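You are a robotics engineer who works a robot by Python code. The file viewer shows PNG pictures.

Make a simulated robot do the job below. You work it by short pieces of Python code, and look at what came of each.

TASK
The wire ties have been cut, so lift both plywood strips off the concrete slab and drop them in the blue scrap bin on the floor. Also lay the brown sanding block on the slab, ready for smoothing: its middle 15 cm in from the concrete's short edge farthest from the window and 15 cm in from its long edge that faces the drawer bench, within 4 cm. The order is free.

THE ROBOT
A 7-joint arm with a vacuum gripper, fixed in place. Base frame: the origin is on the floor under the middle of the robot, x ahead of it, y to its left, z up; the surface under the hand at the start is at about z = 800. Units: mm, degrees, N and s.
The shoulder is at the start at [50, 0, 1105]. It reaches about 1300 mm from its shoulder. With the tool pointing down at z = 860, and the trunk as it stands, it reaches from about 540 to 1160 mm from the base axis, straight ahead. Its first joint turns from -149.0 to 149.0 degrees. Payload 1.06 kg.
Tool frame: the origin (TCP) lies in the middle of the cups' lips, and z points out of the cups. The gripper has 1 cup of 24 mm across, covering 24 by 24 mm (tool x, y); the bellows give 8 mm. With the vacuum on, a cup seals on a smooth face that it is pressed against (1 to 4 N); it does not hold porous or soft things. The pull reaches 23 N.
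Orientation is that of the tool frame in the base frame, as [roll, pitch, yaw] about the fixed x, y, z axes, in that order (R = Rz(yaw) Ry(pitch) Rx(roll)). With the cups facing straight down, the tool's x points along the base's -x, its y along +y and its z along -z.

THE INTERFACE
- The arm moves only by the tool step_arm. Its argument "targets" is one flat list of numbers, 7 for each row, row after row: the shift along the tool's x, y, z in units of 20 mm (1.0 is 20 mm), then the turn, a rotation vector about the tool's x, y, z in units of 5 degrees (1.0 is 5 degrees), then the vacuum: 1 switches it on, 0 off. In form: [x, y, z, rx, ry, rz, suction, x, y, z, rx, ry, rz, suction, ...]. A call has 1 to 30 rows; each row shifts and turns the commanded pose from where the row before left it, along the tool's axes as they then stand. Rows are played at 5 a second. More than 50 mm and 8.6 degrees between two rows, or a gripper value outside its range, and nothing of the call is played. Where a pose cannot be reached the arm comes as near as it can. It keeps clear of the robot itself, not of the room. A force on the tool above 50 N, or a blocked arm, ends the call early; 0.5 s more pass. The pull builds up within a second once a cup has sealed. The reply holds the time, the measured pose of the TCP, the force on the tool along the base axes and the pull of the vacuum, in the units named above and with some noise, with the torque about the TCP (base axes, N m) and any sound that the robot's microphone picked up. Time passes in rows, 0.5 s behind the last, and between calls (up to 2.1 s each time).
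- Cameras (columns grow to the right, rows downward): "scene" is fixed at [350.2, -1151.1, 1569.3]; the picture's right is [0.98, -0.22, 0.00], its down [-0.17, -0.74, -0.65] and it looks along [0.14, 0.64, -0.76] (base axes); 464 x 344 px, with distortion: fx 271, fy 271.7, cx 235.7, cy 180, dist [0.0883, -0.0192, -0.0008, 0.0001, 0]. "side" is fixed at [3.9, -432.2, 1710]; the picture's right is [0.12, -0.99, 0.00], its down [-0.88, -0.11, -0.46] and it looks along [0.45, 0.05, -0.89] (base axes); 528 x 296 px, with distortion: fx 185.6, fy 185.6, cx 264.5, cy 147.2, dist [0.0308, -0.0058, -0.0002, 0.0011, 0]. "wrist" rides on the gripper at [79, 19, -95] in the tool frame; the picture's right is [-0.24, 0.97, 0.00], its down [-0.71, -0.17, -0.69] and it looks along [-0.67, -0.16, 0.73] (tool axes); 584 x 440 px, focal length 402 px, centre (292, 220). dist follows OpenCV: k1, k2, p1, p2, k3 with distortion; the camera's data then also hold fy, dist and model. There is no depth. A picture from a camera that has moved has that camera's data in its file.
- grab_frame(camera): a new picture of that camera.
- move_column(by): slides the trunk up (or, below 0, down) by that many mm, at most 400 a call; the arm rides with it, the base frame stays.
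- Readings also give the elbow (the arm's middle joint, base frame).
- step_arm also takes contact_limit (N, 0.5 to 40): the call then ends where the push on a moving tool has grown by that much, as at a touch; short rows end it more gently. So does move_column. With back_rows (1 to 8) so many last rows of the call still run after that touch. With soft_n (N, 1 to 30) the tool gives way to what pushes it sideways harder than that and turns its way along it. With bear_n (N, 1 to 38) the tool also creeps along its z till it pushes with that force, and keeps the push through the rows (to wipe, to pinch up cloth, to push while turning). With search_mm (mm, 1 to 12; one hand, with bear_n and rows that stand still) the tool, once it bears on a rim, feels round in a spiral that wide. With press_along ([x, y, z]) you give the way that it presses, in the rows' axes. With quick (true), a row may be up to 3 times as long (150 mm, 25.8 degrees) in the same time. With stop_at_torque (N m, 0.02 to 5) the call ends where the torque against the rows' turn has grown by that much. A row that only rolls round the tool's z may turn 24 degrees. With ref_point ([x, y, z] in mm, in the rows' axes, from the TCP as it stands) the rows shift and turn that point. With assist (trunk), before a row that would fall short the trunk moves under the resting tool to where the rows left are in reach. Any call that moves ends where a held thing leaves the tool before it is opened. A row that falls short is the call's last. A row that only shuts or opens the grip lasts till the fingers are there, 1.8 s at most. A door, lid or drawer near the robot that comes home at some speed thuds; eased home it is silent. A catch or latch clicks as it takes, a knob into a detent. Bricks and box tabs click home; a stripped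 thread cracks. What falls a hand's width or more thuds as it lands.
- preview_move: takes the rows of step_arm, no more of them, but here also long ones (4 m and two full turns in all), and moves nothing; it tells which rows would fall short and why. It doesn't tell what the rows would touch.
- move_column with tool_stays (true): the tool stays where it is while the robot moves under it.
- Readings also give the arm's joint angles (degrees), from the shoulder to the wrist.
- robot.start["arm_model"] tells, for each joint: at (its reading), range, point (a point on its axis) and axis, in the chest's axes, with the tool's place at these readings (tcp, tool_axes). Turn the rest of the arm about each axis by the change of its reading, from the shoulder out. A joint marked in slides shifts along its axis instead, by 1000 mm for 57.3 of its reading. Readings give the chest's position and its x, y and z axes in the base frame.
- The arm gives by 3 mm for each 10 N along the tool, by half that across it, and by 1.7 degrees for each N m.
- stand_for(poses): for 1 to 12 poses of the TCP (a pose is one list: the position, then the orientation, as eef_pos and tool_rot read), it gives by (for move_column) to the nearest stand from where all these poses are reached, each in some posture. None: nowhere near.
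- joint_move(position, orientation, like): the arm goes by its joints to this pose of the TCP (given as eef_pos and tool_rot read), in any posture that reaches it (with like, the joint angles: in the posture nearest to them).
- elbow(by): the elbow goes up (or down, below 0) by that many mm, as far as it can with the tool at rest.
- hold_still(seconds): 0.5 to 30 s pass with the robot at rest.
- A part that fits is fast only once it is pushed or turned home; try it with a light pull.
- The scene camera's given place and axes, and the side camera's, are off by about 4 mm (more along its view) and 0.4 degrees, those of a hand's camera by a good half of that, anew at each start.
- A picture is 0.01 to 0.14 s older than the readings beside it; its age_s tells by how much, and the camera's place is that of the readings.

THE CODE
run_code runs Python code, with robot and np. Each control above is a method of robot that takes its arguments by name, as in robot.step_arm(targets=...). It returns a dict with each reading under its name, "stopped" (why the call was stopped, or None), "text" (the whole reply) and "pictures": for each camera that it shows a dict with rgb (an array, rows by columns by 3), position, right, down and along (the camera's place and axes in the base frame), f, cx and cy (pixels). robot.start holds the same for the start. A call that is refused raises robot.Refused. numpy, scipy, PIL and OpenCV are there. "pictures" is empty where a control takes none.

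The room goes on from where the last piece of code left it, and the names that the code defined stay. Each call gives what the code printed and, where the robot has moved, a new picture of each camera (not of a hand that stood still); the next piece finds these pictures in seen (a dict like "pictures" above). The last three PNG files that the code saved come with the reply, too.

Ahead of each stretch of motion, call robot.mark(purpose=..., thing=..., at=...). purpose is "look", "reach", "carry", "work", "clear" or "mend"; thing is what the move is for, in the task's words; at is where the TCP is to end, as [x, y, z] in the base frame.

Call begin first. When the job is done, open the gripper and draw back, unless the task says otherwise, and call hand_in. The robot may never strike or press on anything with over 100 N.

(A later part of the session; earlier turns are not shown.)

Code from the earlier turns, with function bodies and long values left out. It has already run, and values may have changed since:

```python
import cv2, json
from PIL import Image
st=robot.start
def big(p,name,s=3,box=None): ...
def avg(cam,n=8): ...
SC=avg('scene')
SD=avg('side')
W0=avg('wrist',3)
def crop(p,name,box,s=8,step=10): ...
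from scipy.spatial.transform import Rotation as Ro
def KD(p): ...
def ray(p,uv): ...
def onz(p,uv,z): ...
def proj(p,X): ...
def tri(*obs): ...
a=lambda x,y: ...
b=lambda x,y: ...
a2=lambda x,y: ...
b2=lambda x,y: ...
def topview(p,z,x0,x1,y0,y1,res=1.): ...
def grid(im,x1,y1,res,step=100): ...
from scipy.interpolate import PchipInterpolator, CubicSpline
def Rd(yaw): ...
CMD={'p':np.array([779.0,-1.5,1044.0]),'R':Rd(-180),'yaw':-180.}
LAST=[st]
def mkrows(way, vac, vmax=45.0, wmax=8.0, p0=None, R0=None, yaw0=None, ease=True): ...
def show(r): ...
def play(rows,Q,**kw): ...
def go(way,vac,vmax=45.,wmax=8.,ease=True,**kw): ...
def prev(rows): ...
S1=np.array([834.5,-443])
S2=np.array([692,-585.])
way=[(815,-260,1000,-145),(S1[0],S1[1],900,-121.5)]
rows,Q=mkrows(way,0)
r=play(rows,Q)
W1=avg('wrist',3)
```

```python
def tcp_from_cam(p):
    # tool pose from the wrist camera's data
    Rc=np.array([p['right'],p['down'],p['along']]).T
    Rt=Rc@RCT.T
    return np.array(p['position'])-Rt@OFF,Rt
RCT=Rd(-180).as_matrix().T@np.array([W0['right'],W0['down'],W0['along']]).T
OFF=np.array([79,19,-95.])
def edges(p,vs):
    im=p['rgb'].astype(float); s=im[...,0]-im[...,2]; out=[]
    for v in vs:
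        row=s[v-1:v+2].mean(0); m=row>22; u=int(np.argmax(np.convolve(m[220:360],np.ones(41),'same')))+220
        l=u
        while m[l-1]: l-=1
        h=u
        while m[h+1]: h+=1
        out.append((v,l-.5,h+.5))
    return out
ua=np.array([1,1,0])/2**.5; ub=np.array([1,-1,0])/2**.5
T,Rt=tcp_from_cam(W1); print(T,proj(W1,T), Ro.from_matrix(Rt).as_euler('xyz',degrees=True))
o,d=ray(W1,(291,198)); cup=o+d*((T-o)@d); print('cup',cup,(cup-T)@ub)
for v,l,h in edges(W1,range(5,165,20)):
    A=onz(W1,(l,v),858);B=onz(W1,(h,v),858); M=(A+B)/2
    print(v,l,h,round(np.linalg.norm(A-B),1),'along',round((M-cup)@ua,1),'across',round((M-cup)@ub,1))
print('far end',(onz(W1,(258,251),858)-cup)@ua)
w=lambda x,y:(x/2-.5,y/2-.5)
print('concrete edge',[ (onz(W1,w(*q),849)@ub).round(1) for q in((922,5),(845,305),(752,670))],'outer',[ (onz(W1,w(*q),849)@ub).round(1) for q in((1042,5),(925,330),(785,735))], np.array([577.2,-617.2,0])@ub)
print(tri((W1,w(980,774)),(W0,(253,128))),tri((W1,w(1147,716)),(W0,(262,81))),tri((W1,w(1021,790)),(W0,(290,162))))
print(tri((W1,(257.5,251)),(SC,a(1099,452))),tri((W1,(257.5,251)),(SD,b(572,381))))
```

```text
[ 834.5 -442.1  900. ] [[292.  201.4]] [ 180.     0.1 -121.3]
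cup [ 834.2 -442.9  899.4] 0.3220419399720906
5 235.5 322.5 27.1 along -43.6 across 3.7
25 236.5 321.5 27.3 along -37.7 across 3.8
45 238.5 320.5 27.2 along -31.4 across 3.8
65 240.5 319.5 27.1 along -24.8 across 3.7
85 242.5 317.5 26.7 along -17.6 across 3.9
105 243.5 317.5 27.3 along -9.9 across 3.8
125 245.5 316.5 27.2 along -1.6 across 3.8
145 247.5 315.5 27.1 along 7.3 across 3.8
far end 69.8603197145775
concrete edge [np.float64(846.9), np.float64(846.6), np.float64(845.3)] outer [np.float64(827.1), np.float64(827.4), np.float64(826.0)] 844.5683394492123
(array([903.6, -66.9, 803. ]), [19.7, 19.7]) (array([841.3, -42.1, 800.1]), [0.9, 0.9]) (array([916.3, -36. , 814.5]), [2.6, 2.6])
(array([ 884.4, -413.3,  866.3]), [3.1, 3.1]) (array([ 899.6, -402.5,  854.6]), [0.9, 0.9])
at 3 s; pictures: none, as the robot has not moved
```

```python
G=CMD['p']+ub*3.8
robot.mark(purpose='reach',thing='plywood strip',at=[G[0],G[1],857])
rows,Q=mkrows([(G[0],G[1],878,-121.5),(G[0],G[1],848,-121.5)],0,vmax=5,ease=False)
for rw,q in zip(rows,Q): rw[6]=1 if q[2]<872 else 0
r=play(rows,Q,contact_limit=3)
```

```text
{'t': 5.5, 'stopped': "stopped in row 9: the force on the tool changed by as much as was asked; the commanded pose now lies on the row's line, as far along as the tool got", 'eef_pos': [836.0, -445.8, 864.3], 'tool_rot': [179.9, 0.0, -121.5], 'force': [-0.4, 0.4, 1.1], 'pull': 23.0, 'joint angles': [29.6, 87.0, 13.1, 11.2, 0.1, -87.1, -88.1], 'elbow': [750.3, -396.2, 1061.2], 'chest position': [0.9, 0.9, 1105.7]}
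["joints allow a turn about the tool's z of: [260.0, -80.0]", "stopped in row 9: the force on the tool changed by as much as was asked; the commanded pose now lies on the row's line, as far along as the tool got"]
at 6 s; pictures: scene, wrist, side
```

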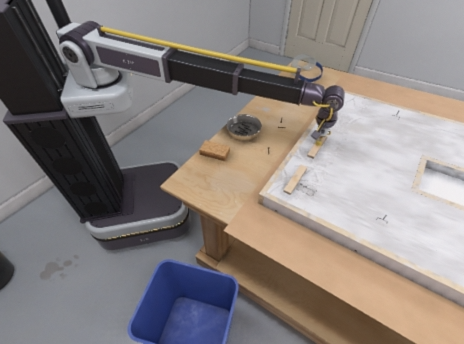

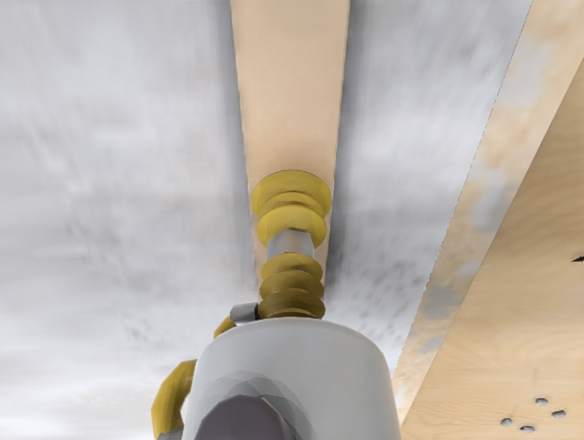

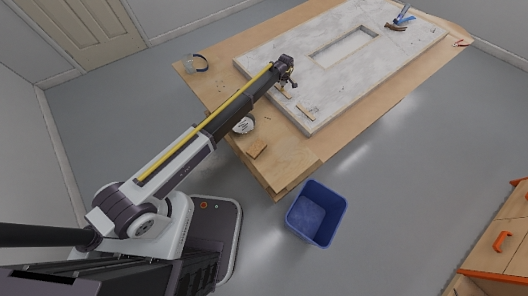

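```python
T,_=tcp_from_cam(seen['wrist']); print(T)
CMD['p']=np.array([G[0],G[1],(T[2]+864.3)/2])
BIN=np.array([190,-750,460.])
way=[(G[0]-2,G[1]-2,895,-121.5),(770,-520,945,-129),(520,-700,945,-155),(270,-750,880,-177),(195,-750,740,-185)]
rows,Q=mkrows(way,1,vmax=47); print(len(rows)); prev(rows)
robot.mark(purpose='carry',thing='plywood strip',at=list(BIN))
r=play(rows,Q)
```

```text
[ 836.9 -444.7  865.4]
21
every row is in reach
{'t': 10.2, 'stopped': None, 'eef_pos': [194.6, -750.0, 741.5], 'tool_rot': [-179.9, 0.2, 175.1], 'force': [0.2, 0.0, 0.0], 'pull': 23.0, 'joint angles': [79.2, 77.3, 9.4, 7.9, 0.2, -77.3, -74.3], 'elbow': [174.1, -652.2, 954.4], 'chest position': [1.0, 0.9, 1105.8]}
["joints allow a turn about the tool's z of: [240.0, -90.0]"]
at 10 s; pictures: scene, wrist, side
```

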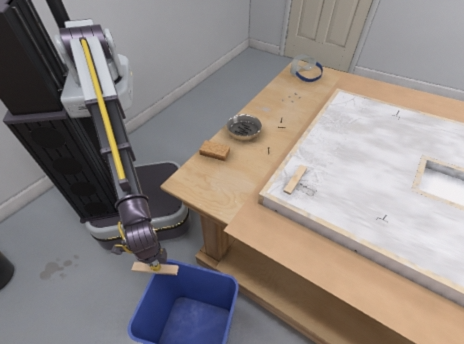

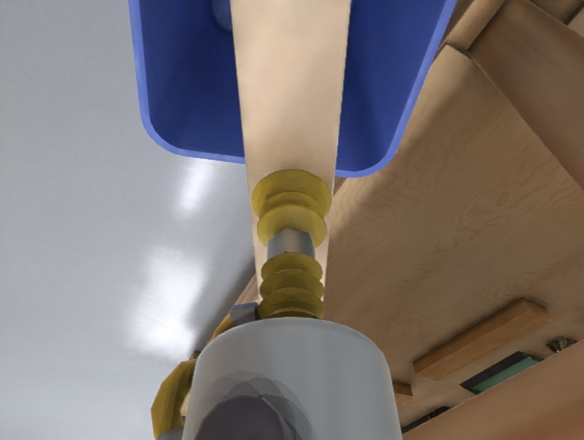

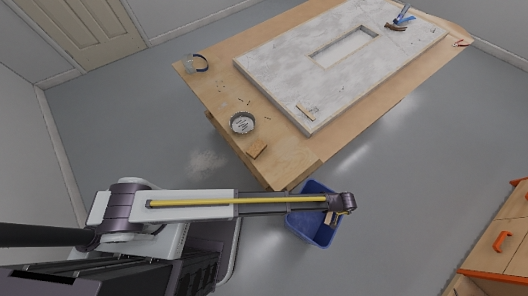

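```python
BIN=np.array([185,-750,470.])
robot.mark(purpose='carry',thing='plywood strip',at=list(BIN))
rows,Q=mkrows([(*BIN,-185)],1,vmax=47); rows.append([0]*6+[1]); prev(rows)
r=play(rows,Q)
if not r['stopped']:
    robot.mark(purpose='clear',thing='plywood strip',at=list(BIN))
    r=play([[0]*7]*2,Q)
```

```text
every row is in reach
{'t': 12.1, 'stopped': None, 'eef_pos': [184.9, -750.2, 470.9], 'tool_rot': [179.9, 0.1, 175.3], 'force': [0.4, -0.2, -0.1], 'pull': 22.9, 'joint angles': [79.9, 59.9, 12.2, 10.8, 0.2, -59.9, -75.1], 'elbow': [166.7, -663.6, 713.7], 'chest position': [1.0, 0.8, 1105.7]}
["joints allow a turn about the tool's z of: [240.0, -90.0]"]
{'t': 13.0, 'stopped': None, 'eef_pos': [185.1, -750.3, 470.7], 'tool_rot': [179.9, 0.1, 175.3], 'force': [1.2, 0.5, -0.6], 'pull': 0.0, 'joint angles': [79.8, 59.9, 12.2, 10.8, 0.2, -59.9, -75.1], 'elbow': [166.7, -663.6, 713.7], 'chest position': [1.0, 0.7, 1105.7]}
['mean force: [0.23, 0.1, -0.31]', "joints allow a turn about the tool's z of: [240.0, -90.0]", 'heard: thud']
at 13 s; pictures: scene, wrist, side
```

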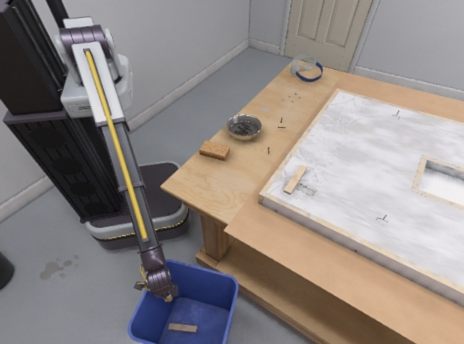

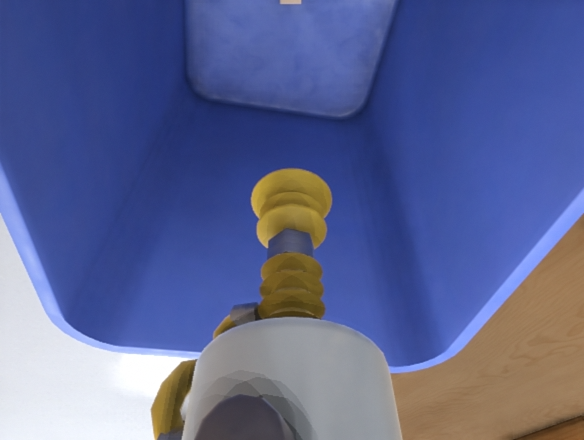

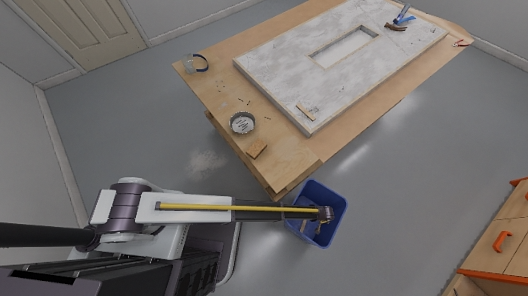

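```python
G2=np.array([S2[0],S2[1],0])+ub*3.8
way=[(195,-750,720,-183),(270,-745,870,-173),(480,-690,935,-148),(650,-610,925,-126),(G2[0],G2[1],895,-121.5)]
rows,Q=mkrows(way,0,vmax=48); print(len(rows)); print(Q); prev(rows)
robot.mark(purpose='reach',thing='second plywood strip',at=[G2[0],G2[1],865])
r=play(rows,Q)
W2=avg('wrist',3); big(W2,'a.png',2)
T,Rt=tcp_from_cam(W2); o,d=ray(W2,(291,198)); cup=o+d*((T-o)@d); print(T,cup)
for v,l,h in edges(W2,range(5,165,20)):
    A=onz(W2,(l,v),865);B=onz(W2,(h,v),865); M=(A+B)/2
    print(v,l,h,round(np.linalg.norm(A-B),1),'along',round((M-cup)@ua,1),'across',round((M-cup)@ub,1))
```

```text
21
[[ 185.  -750.   486.5 -185. ]
 [ 185.4 -750.   519.4 -184.9]
 [ 186.4 -750.   566.5 -184.7]
 [ 188.2 -750.   613.5 -184.3]
 [ 190.7 -750.   660.5 -183.8]
 [ 194.  -750.   707.4 -183.2]
 [ 201.4 -749.7  753.8 -182. ]
 [ 218.  -748.8  797.8 -179.8]
 [ 241.4 -747.2  838.5 -176.7]
 [ 273.4 -744.7  872.5 -172.6]
 [ 313.9 -737.7  895.3 -167.6]
 [ 356.6 -727.3  912.1 -162.6]
 [ 400.3 -715.2  924.6 -157.5]
 [ 444.6 -701.6  932.7 -152.3]
 [ 489.2 -686.8  935.  -146.8]
 [ 532.6 -668.7  934.2 -141.1]
 [ 574.9 -648.2  932.2 -135.4]
 [ 616.7 -626.8  928.9 -129.9]
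 [ 658.3 -605.9  922.7 -125.1]
 [ 683.1 -593.5  905.2 -122.6]
 [ 694.7 -587.7  895.  -121.5]]
every row is in reach
{'t': 18.0, 'stopped': None, 'eef_pos': [694.4, -588.3, 894.9], 'tool_rot': [179.8, -0.1, -121.4], 'force': [-0.5, -0.9, 0.4], 'pull': 0.1, 'joint angles': [42.3, 88.9, 11.8, 10.7, -0.2, -89.0, -100.9], 'elbow': [620.6, -521.9, 1092.2], 'chest position': [1.0, 0.7, 1105.7]}
["joints allow a turn about the tool's z of: [270.0, -70.0]"]
[ 694.3 -587.4  894.2] [ 694.  -588.2  893.5]
5 245.5 336.5 25.7 along -47.1 across -0.1
25 246.5 335.5 25.9 along -41.8 across -0.1
45 248.5 333.5 25.6 along -36.1 across -0.1
65 249.5 332.5 25.9 along -30.1 across -0.1
85 250.5 331.5 26.1 along -23.6 across -0.0
105 252.5 328.5 25.4 along -16.6 across 0.1
125 253.5 327.5 25.7 along -9.1 across 0.1
145 255.5 326.5 25.6 along -1.0 across -0.0
at 18 s; pictures: scene, wrist, side, a.png
```

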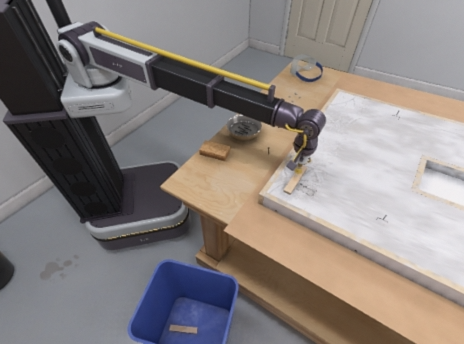

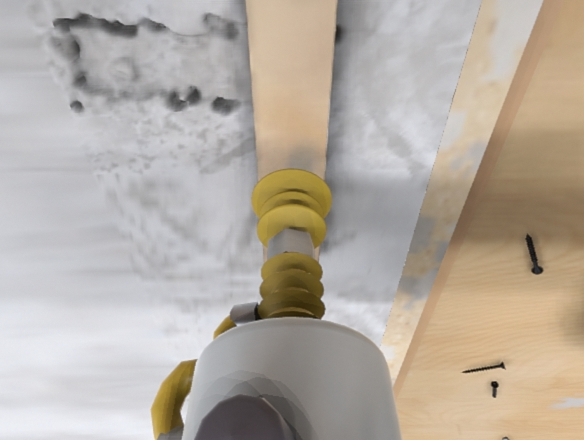

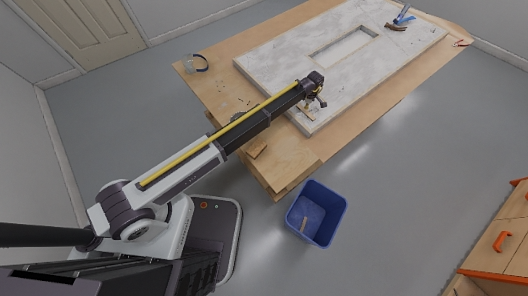

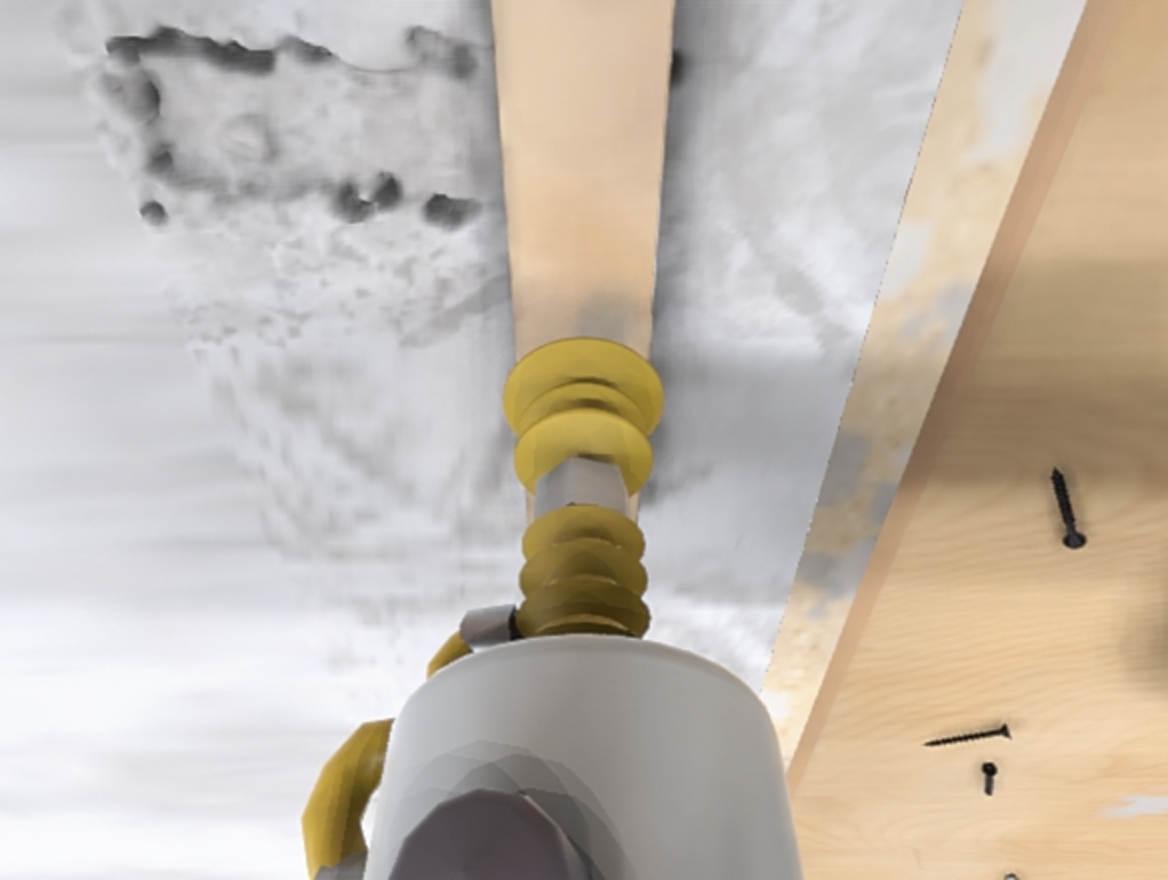

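```python
G=CMD['p'].copy()
rows,Q=mkrows([(G[0],G[1],855,-121.5)],0,vmax=5,ease=False)
for rw,q in zip(rows,Q): rw[6]=1 if q[2]<876 else 0
r=play(rows,Q,contact_limit=3)
if r['pull']>15:
    T,_=tcp_from_cam(robot.grab_frame(camera='wrist')['pictures']['wrist']); print(T)
    CMD['p']=np.array([G[0],G[1],(T[2]+r['eef_pos'][2])/2])
    BIN=np.array([187,-765,470.])
    way=[(G[0]-2,G[1]-2,895,-121.5),(640,-625,935,-127),(480,-700,935,-150),(270,-755,872,-175),(196,-762,730,-184),(*BIN,-185)]
    rows,Q=mkrows(way,1,vmax=47); rows.append([0]*6+[1]); print(len(rows)); prev(rows)
    robot.mark(purpose='carry',thing='second plywood strip',at=list(BIN))
    r=play(rows,Q)
```

```text
{'t': 20.3, 'stopped': "stopped in row 9: the force on the tool changed by as much as was asked; the commanded pose now lies on the row's line, as far along as the tool got", 'eef_pos': [694.4, -589.1, 865.7], 'tool_rot': [179.9, -0.1, -121.4], 'force': [0.1, 0.8, 0.5], 'pull': 22.5, 'joint angles': [42.3, 86.9, 11.8, 10.7, -0.1, -87.0, -100.9], 'elbow': [622.0, -520.8, 1064.3], 'chest position': [1.0, 0.8, 1105.7]}
["joints allow a turn about the tool's z of: [270.0, -70.0]", "stopped in row 9: the force on the tool changed by as much as was asked; the commanded pose now lies on the row's line, as far along as the tool got"]
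[ 693.4 -587.4  864.7]
23
every row is in reach
{'t': 25.3, 'stopped': None, 'eef_pos': [187.3, -764.8, 468.1], 'tool_rot': [180.0, 0.1, 175.0], 'force': [-0.9, 0.7, -0.5], 'pull': 22.7, 'joint angles': [79.9, 60.3, 12.3, 11.5, 0.3, -60.4, -75.0], 'elbow': [170.6, -682.7, 710.5], 'chest position': [1.0, 0.8, 1105.7]}
["joints allow a turn about the tool's z of: [240.0, -90.0]"]
at 25 s; pictures: scene, wrist, side
```

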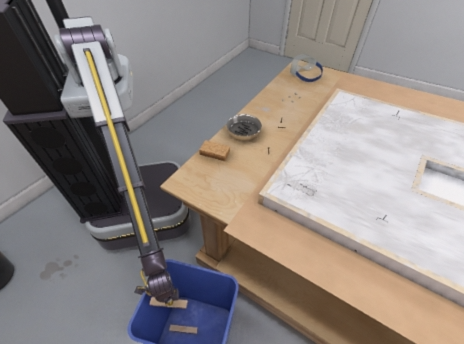

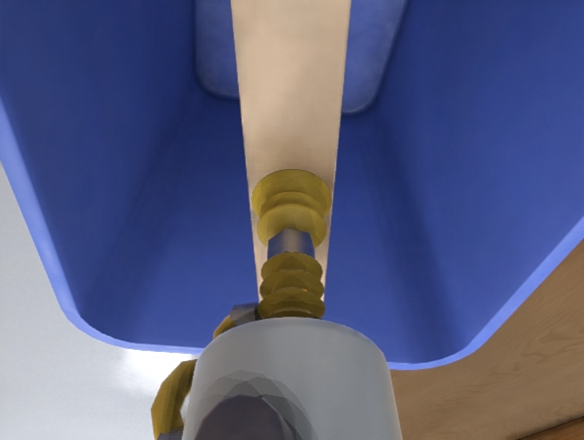

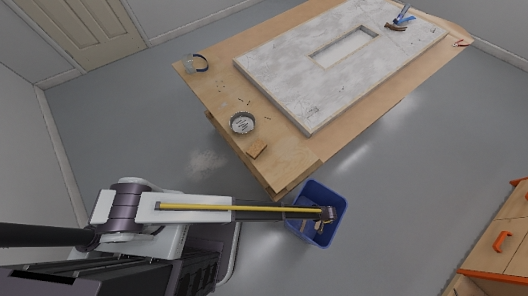

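```python
robot.mark(purpose='clear',thing='second plywood strip',at=list(BIN))
r=play([[0]*7]*2,Q)
B=np.array([449,-338.])
way=[(196,-745,720,-186),(245,-680,875,-189),(360,-500,915,-194),(B[0],B[1],880,-197.5)]
rows,Q=mkrows(way,0,vmax=48); print(len(rows)); prev(rows)
if r['pull']<2:
    robot.mark(purpose='reach',thing='brown sanding block',at=[B[0],B[1],830])
    r=play(rows,Q)
    W3=avg('wrist',3); big(W3,'a.png',2)
```

```text
{'t': 26.1, 'stopped': None, 'eef_pos': [187.3, -764.9, 468.0], 'tool_rot': [180.0, 0.1, 175.0], 'force': [-0.4, -0.7, 0.0], 'pull': 0.1, 'joint angles': [79.9, 60.3, 12.3, 11.5, 0.3, -60.4, -75.1], 'elbow': [170.6, -682.7, 710.5], 'chest position': [1.0, 0.7, 1105.7]}
['mean force: [-0.14, -0.07, -0.12]', "joints allow a turn about the tool's z of: [240.0, -90.0]", 'heard: thud']
20
every row is in reach
{'t': 30.6, 'stopped': None, 'eef_pos': [448.4, -338.5, 879.1], 'tool_rot': [-179.8, -0.1, 162.7], 'force': [0.1, 0.0, -0.2], 'pull': 0.0, 'joint angles': [40.2, 86.4, 1.6, 0.9, -0.3, -86.5, -22.9], 'elbow': [373.7, -272.0, 1079.5], 'chest position': [1.1, 0.8, 1105.7]}
["joints allow a turn about the tool's z of: [190.0, -150.0]"]
at 31 s; pictures: scene, wrist, side, a.png
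```

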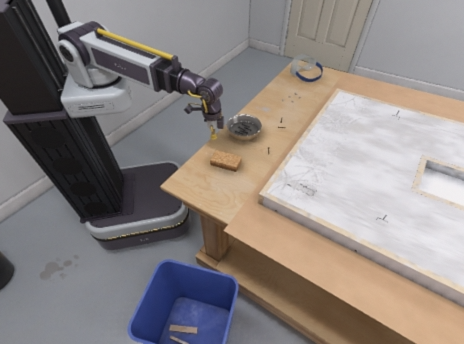

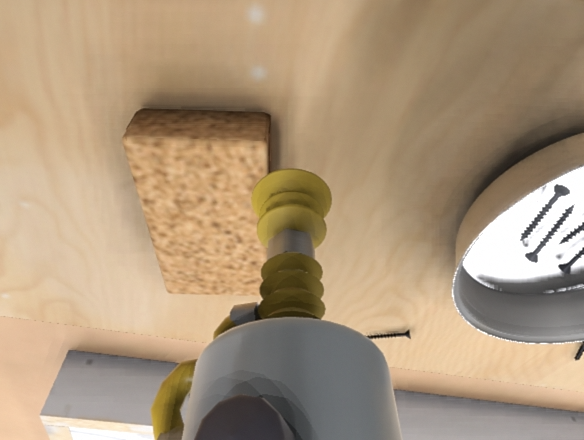

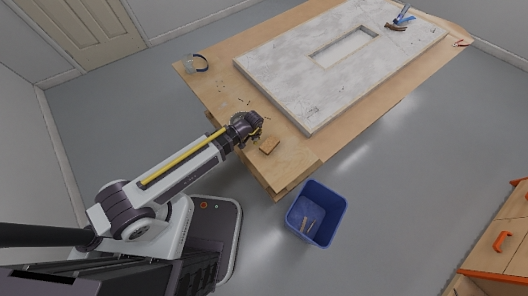

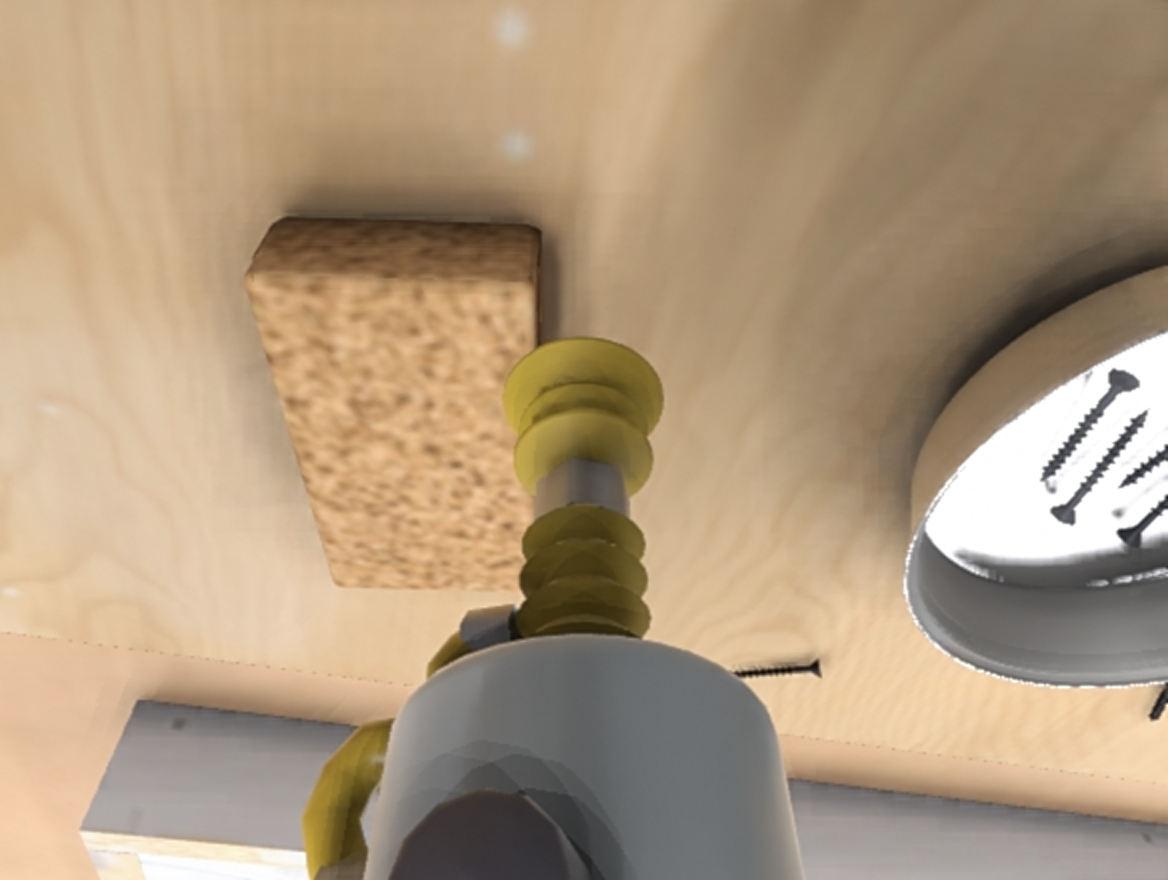

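```python
SC2=avg('scene'); SD2=avg('side'); W4=avg('wrist',3)
print('wrist diff',np.abs(W4['rgb'].astype(int)-W3['rgb']).mean())
crop(SC2,'a.png',(190,80,360,220),8)
crop(SD2,'b.png',(220,65,340,180),10)
d1=np.abs(SC2['rgb'].astype(int)-SC['rgb']).clip(0,85).astype(np.uint8)*3
d2=np.abs(SD2['rgb'].astype(int)-SD['rgb']).clip(0,85).astype(np.uint8)*3
big(np.hstack([d1[:296],d2]),'c.png',1.5)
for z in (825,830,835):
    P=[onz(W4,w(*q),z) for q in((246,275),(535,283),(334,586))]
    print(z,P,np.linalg.norm(P[1]-P[0]),np.linalg.norm(P[2]-P[0]),(P[1]+P[2])/2,np.degrees(np.arctan2(*(P[2]-P[0])[1::-1])))
print([onz(W4,w(*q),800) for q in((280,217),(541,225))])
print(tri((W4,w(82,829)),(SC,a(552,907)),(SD,b(908,890))), tri((W4,w(140,853)),(SC,a(613,898)),(SD,b(910,848))))
```

```text
wrist diff 6.409940587380656
825 [array([ 418.7, -406.4,  825. ]), array([ 451.9, -354.2,  825. ]), array([ 510.5, -466.5,  825. ])] 61.87696340122931 109.71560201410853 [ 481.2 -410.3  825. ] -33.21671745815746
830 [array([ 417.3, -402.7,  830. ]), array([ 449.4, -352.2,  830. ]), array([ 506.1, -460.8,  830. ])] 59.80888307364806 106.04863670615038 [ 477.8 -406.5  830. ] -33.21671745815745
835 [array([ 416., -399.,  835.]), array([ 447. , -350.3,  835. ]), array([ 501.6, -455.1,  835. ])] 57.74080274606691 102.38167139819217 [ 474.3 -402.7  835. ] -33.216717458157454
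[array([ 418.4, -405.9,  800. ]), array([ 451.7, -353.9,  800. ])]
(array([ 548.8, -617.6,  853.7]), [1.6, 3.5, 3.7]) (array([ 575.4, -618.5,  853.7]), [1.6, 3.7, 3.8])
at 31 s; pictures: a.png, b.png, c.png
```

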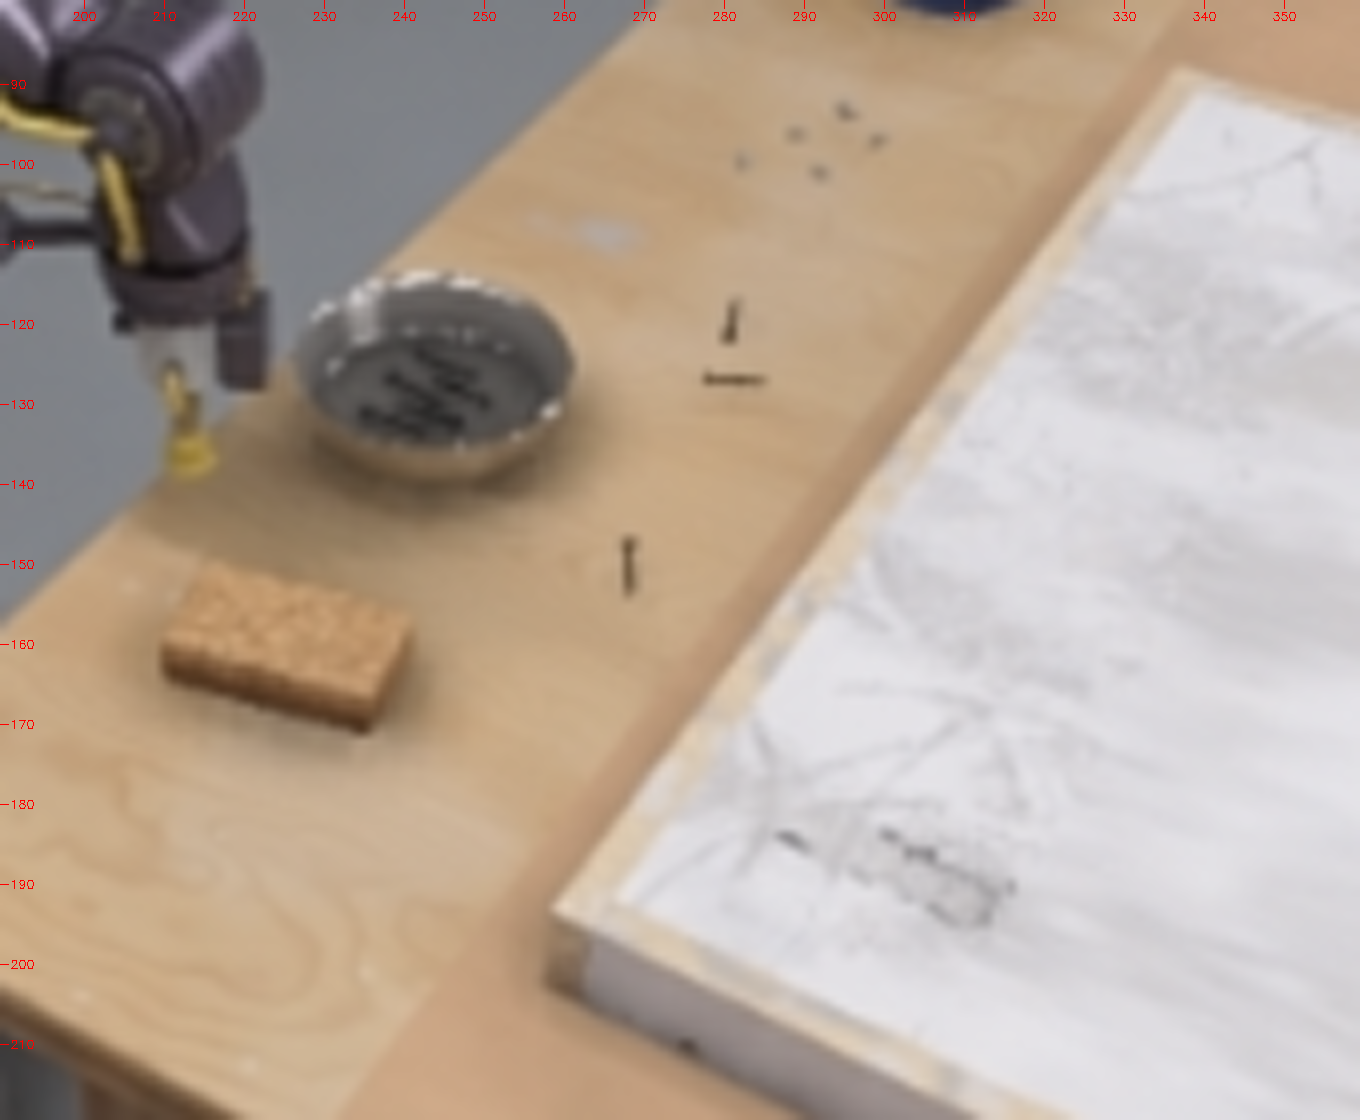

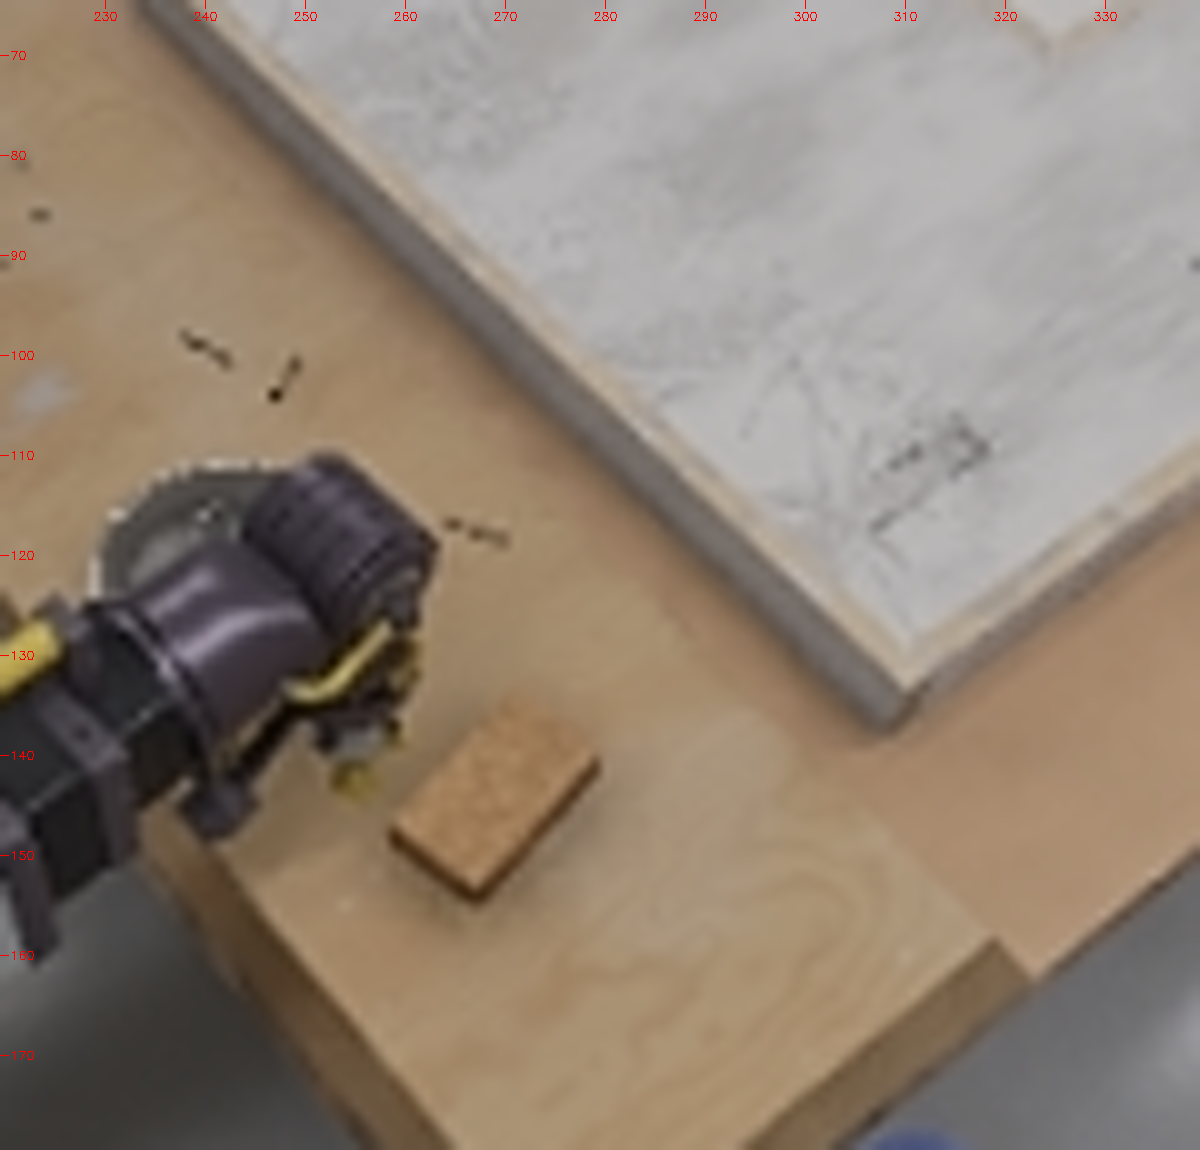

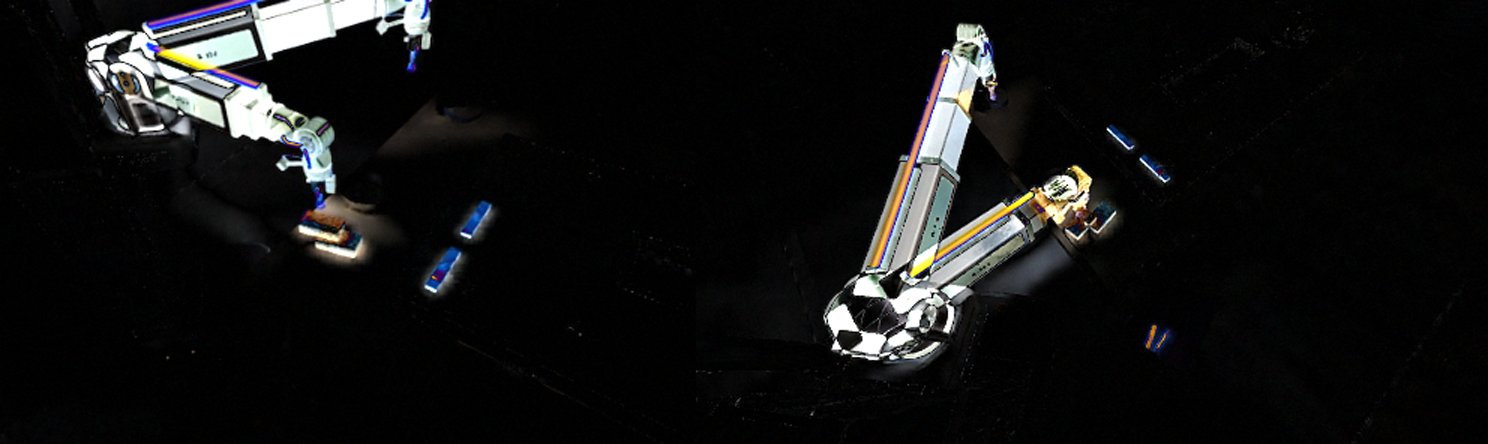

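```python
g=lambda p:cv2.cvtColor(p['rgb'],cv2.COLOR_RGB2GRAY).astype(np.float32)[100:300,115:250]
print('shift',cv2.phaseCorrelate(g(W3),g(W4)), W3['rgb'].mean(),W4['rgb'].mean())
b3=lambda x,y:(220+x/10-.5,65+y/10-.5)
Ps=[tri((SC2,a(*u)),(SD2,b3(*v)))[0] for u,v in (((205,560),(390,829)),((414,615),(517,696)),((372,702),(602,755)),((160,644),(473,891)))]
print(Ps,np.mean(Ps,0))
B=np.array([481,-409.5])
if np.linalg.norm(np.mean(Ps,0)[:2]-B)<10:
    robot.mark(purpose='reach',thing='brown sanding block',at=[B[0],B[1],825])
    r=go([(476,-399,866,-199.2),(B[0],B[1],848,-199.7)],0,vmax=35)
    W5=avg('wrist',3); big(W5,'a.png',2)
```

```text
shift ((0.4900622062821469, 0.016886751113275977), 0.996169884858308) 151.01178393524285 144.60849808011622
[array([ 446.9, -347.7,  824.6]), array([ 540.2, -406.3,  821.6]), array([ 508.4, -456.7,  819.7]), array([ 416.9, -396.1,  820.1])] [ 478.1 -401.7  821.5]
{'t': 32.1, 'stopped': None, 'eef_pos': [480.3, -409.6, 847.8], 'tool_rot': [-179.9, -0.1, 160.6], 'force': [0.7, -0.2, -0.4], 'pull': 0.1, 'joint angles': [43.6, 83.9, 3.7, 3.1, -0.1, -84.0, -24.2], 'elbow': [407.9, -342.8, 1053.1], 'chest position': [1.0, 0.8, 1105.7]}
["joints allow a turn about the tool's z of: [190.0, -140.0]"]
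at 32 s; pictures: scene, wrist, side, a.png
```

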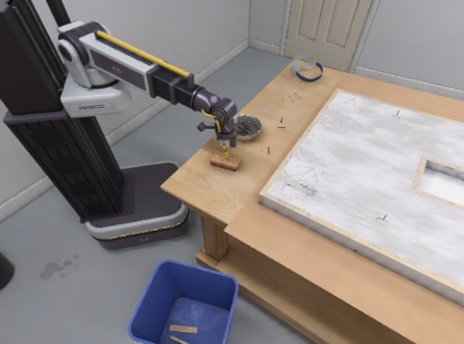

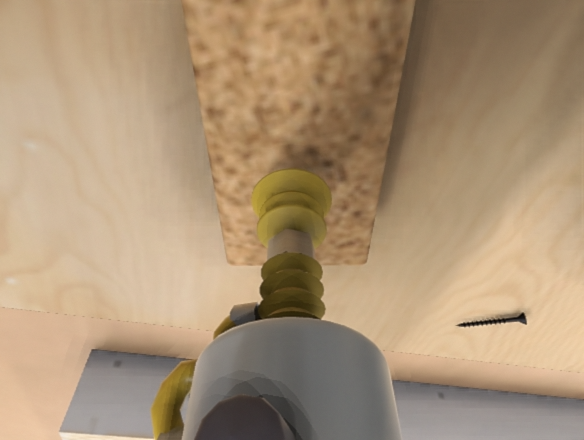

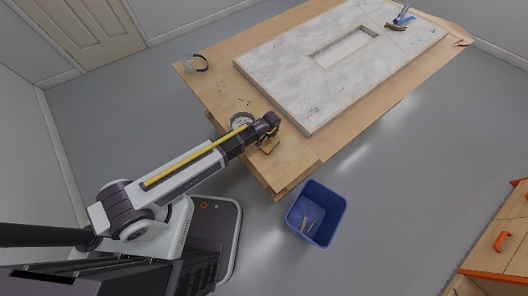

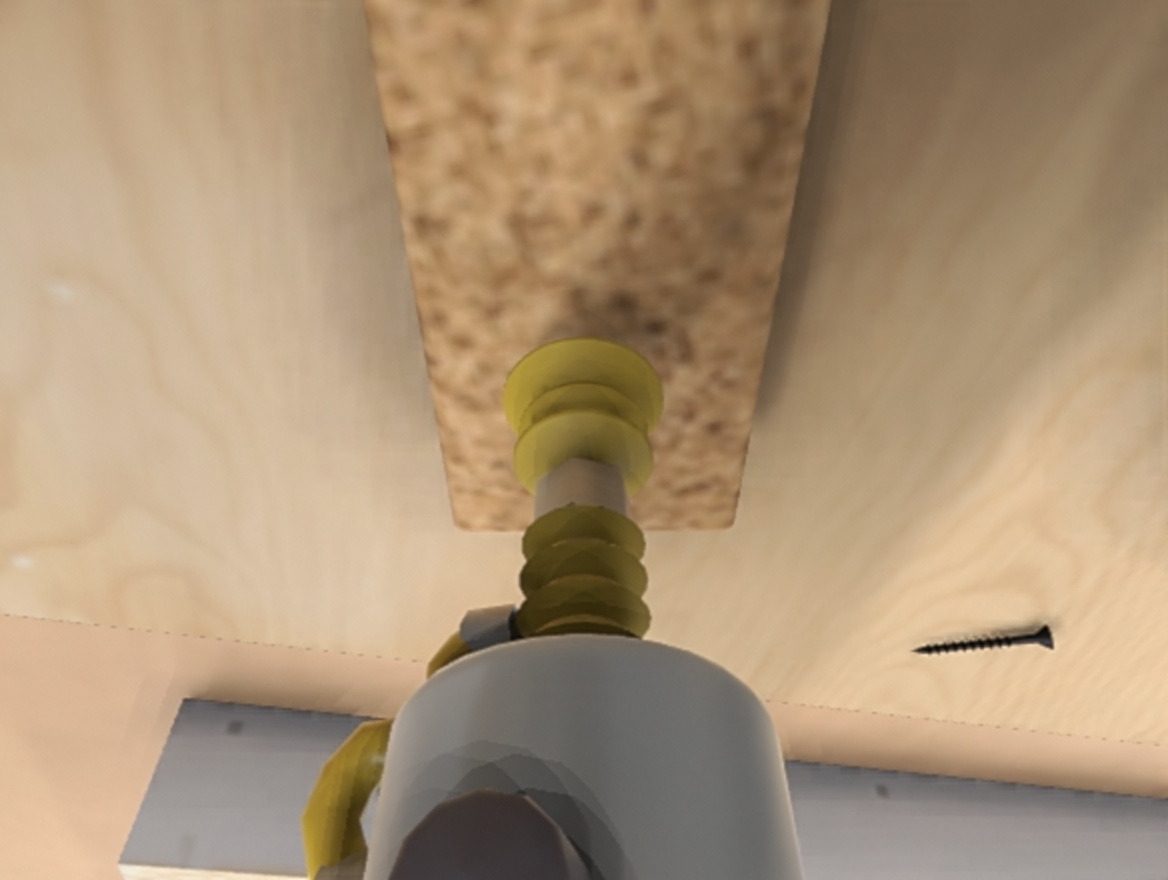

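```python
print('blk corner',tri((W4,w(334,586)),(W5,w(455,529))))
print('form corner',tri((W4,w(82,829)),(W5,w(120,862)),(SC,a(552,907))))
ax=np.array([np.cos(np.radians(-33.2)),np.sin(np.radians(-33.2)),0]); ay=np.array([-ax[1],ax[0],0])
M=(onz(W5,w(455,529),826)+onz(W5,w(735,529),826))/2-55*ax; print('middle',M)
G=np.array([*( (M[:2]+B)/2 ),0]); print(G)
rows,Q=mkrows([(G[0],G[1],836,-199.7),(G[0],G[1],815,-199.7)],0,vmax=5,ease=False)
for rw,q in zip(rows,Q): rw[6]=1 if q[2]<838 else 0
r=play(rows,Q,contact_limit=3)
T,_=tcp_from_cam(robot.grab_frame(camera='wrist')['pictures']['wrist']); print(T)
# the concrete's corner and edges
for z in (853,855):
    print(z,[onz(SC,a(613,898),z),onz(SD,b(910,848),z),onz(W4,w(140,853),z)])
    print([ (onz(W2,w(*q),z)@ub).round(1) for q in((962,5),(868,330),(762,690))])
    print('far corner',onz(SD,(340+742/7-.5,215/7-.5),z), 'D',onz(SC,a(1195,92),z),onz(SD,b(158,140),z))
```

```text
blk corner (array([ 509.1, -463.7,  827.8]), [0.8, 0.8])
form corner (array([ 548.6, -620.5,  854.4]), [0.8, 1.7, 2.3])
middle [ 482.5 -409.1  826. ]
[ 481.8 -409.3    0. ]
{'t': 33.8, 'stopped': "stopped in row 6: the force on the tool changed by as much as was asked; the commanded pose now lies on the row's line, as far along as the tool got", 'eef_pos': [481.2, -409.7, 830.1], 'tool_rot': [-179.9, -0.1, 160.6], 'force': [0.5, -0.1, -1.4], 'pull': 23.4, 'joint angles': [43.5, 82.2, 3.8, 3.1, -0.1, -82.3, -24.0], 'elbow': [410.1, -343.7, 1040.0], 'chest position': [1.0, 0.8, 1105.7]}
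["joints allow a turn about the tool's z of: [190.0, -140.0]", "stopped in row 6: the force on the tool changed by as much as was asked; the commanded pose now lies on the row's line, as far along as the tool got"]
[ 481.5 -409.8  830. ]
853 [array([ 573. , -621.8,  853. ]), array([ 578.7, -615.8,  853. ]), array([ 578.4, -624.8,  853. ])]
[np.float64(848.0), np.float64(847.9), np.float64(848.2)]
far corner [ 1552.3 -1580.4   853. ] D [1080.5 -115.2  853. ] [1090.9 -102.1  853. ]
855 [array([ 572.4, -623.3,  855. ]), array([ 577.4, -615.4,  855. ]), array([ 575.1, -619.4,  855. ])]
[np.float64(848.9), np.float64(848.8), np.float64(849.1)]
far corner [ 1548.7 -1577.7   855. ] D [1078.5 -118.1  855. ] [1088.3 -102.9  855. ]
at 34 s; pictures: scene, wrist, side
```

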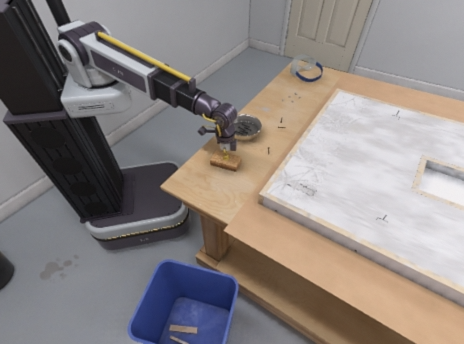

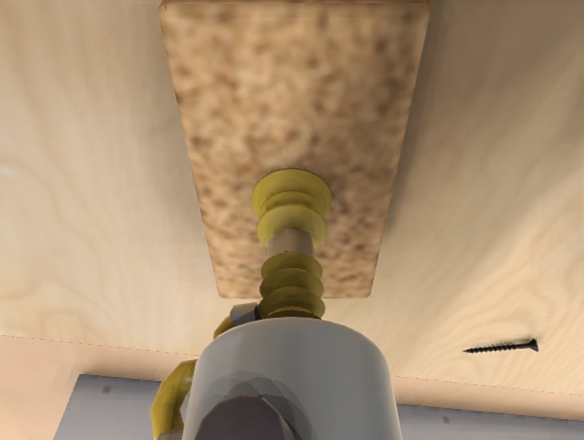

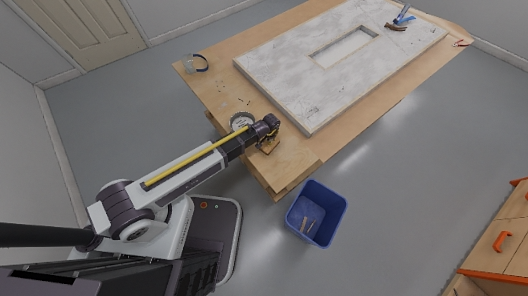

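```python
p=seen['wrist']; T,_=tcp_from_cam(p)
M=np.mean([onz(p,q,T[2]) for q in((159,14),(430,14),(219,298),(371,298))],0); off=M-T; print('offset',off)
CMD['p']=np.array([G[0],G[1],830.])
yaw=-211.5
TG=np.array([575+150*2**.5,-622,0])-Ro.from_euler('z',yaw+199.7,degrees=True).apply(off); print(TG)
robot.mark(purpose='carry',thing='brown sanding block',at=[TG[0],TG[1],885])
way=[(G[0]+3,G[1]-2,862,-199.8),(545,-453,918,-202),(720,-576,925,-209.5),(TG[0],TG[1],900,yaw)]
rows,Q=mkrows(way,1,vmax=42); print(Q); prev(rows)
r=play(rows,Q)
if not r['stopped'] and r['pull']>15:
    r=go([(TG[0],TG[1],872,yaw)],1,vmax=4,ease=False,contact_limit=3)
```

```text
offset [-1.1  1.7  0. ]
[ 787.8 -623.9    0. ]
[[ 482.3 -409.7  843.5 -199.7]
 [ 487.1 -412.9  869.9 -199.9]
 [ 508.4 -427.6  898.3 -200.6]
 [ 536.5 -447.1  916.  -201.7]
 [ 568.1 -469.1  920.  -202.9]
 [ 599.8 -491.3  922.  -204.4]
 [ 631.4 -513.6  923.4 -205.8]
 [ 663.1 -535.9  924.4 -207.2]
 [ 694.8 -558.2  924.9 -208.6]
 [ 726.4 -580.5  924.6 -209.7]
 [ 757.1 -602.1  915.4 -210.7]
 [ 777.6 -616.6  905.2 -211.2]
 [ 787.8 -623.9  900.  -211.5]]
every row is in reach
{'t': 36.7, 'stopped': None, 'eef_pos': [787.6, -622.9, 899.2], 'tool_rot': [179.7, -0.1, 148.7], 'force': [0.9, -0.6, 0.1], 'pull': 23.3, 'joint angles': [40.2, 89.2, 14.2, 13.6, 0.2, -89.2, -8.9], 'elbow': [712.7, -556.7, 1092.1], 'chest position': [1.0, 0.7, 1105.7]}
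["joints allow a turn about the tool's z of: [180.0, -160.0]"]
{'t': 38.4, 'stopped': "stopped in row 6: the force on the tool changed by as much as was asked; the commanded pose now lies on the row's line, as far along as the tool got", 'eef_pos': [786.6, -623.3, 883.1], 'tool_rot': [179.8, -0.1, 148.8], 'force': [-0.2, 0.0, 0.3], 'pull': 23.1, 'joint angles': [40.2, 88.4, 14.2, 13.6, 0.1, -88.4, -8.9], 'elbow': [709.3, -558.8, 1078.2], 'chest position': [1.0, 0.9, 1105.7]}
["joints allow a turn about the tool's z of: [180.0, -160.0]", "stopped in row 6: the force on the tool changed by as much as was asked; the commanded pose now lies on the row's line, as far along as the tool got"]
at 38 s; pictures: scene, wrist, side
```

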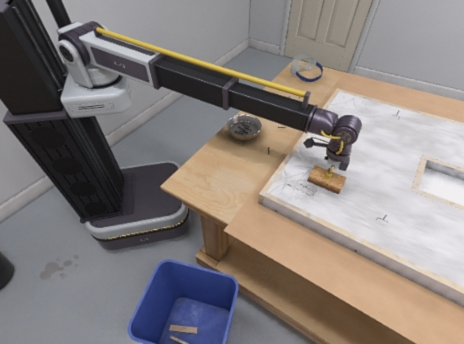

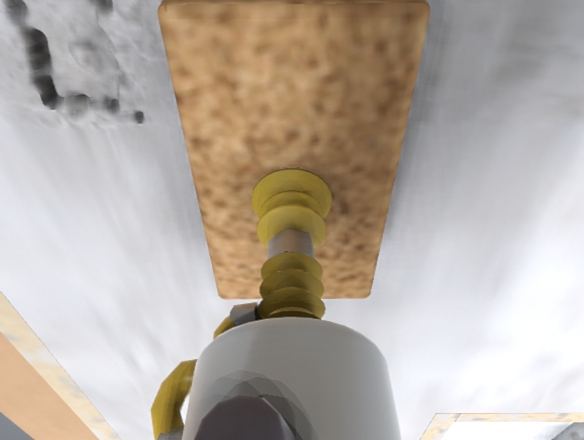

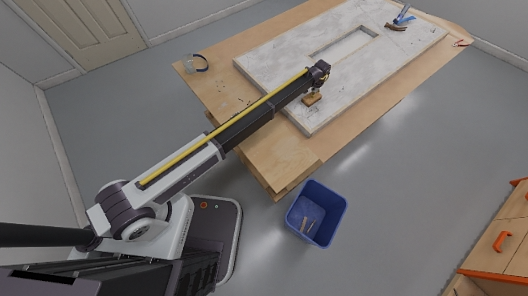

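```python
p=seen['wrist']
print('long edge', [((onz(p,q,853)-np.array([575,-622,853]))@ua).round(1) for q in((0,292),(118,438))])
end=np.array([CMD['p'][0]-15,CMD['p'][1]+15,1030.])
robot.mark(purpose='clear',thing='brown sanding block',at=list(end))
rows,Q=mkrows([(CMD['p'][0],CMD['p'][1],915,yaw),(*end,yaw)],0,vmax=40)
r=play([[0]*7]*3+rows,Q)
SC3=avg('scene'); SD3=avg('side'); W6=avg('wrist',3)
crop(SC3,'a.png',(240,120,400,240),8)
crop(SD3,'b.png',(265,160,365,260),8)
big(W6,'c.png',2)
```

```text
long edge [np.float64(-2.8), np.float64(-4.6)]
{'t': 40.9, 'stopped': None, 'eef_pos': [772.2, -609.2, 1031.3], 'tool_rot': [179.8, -0.1, 148.8], 'force': [-0.2, 0.0, -0.2], 'pull': 0.1, 'joint angles': [40.2, 97.2, 13.8, 13.3, 0.1, -97.2, -8.8], 'elbow': [695.7, -545.6, 1210.5], 'chest position': [1.1, 0.7, 1105.7]}
["joints allow a turn about the tool's z of: [180.0, -160.0]"]
at 41 s; pictures: scene, wrist, side, a.png, b.png, c.png
```

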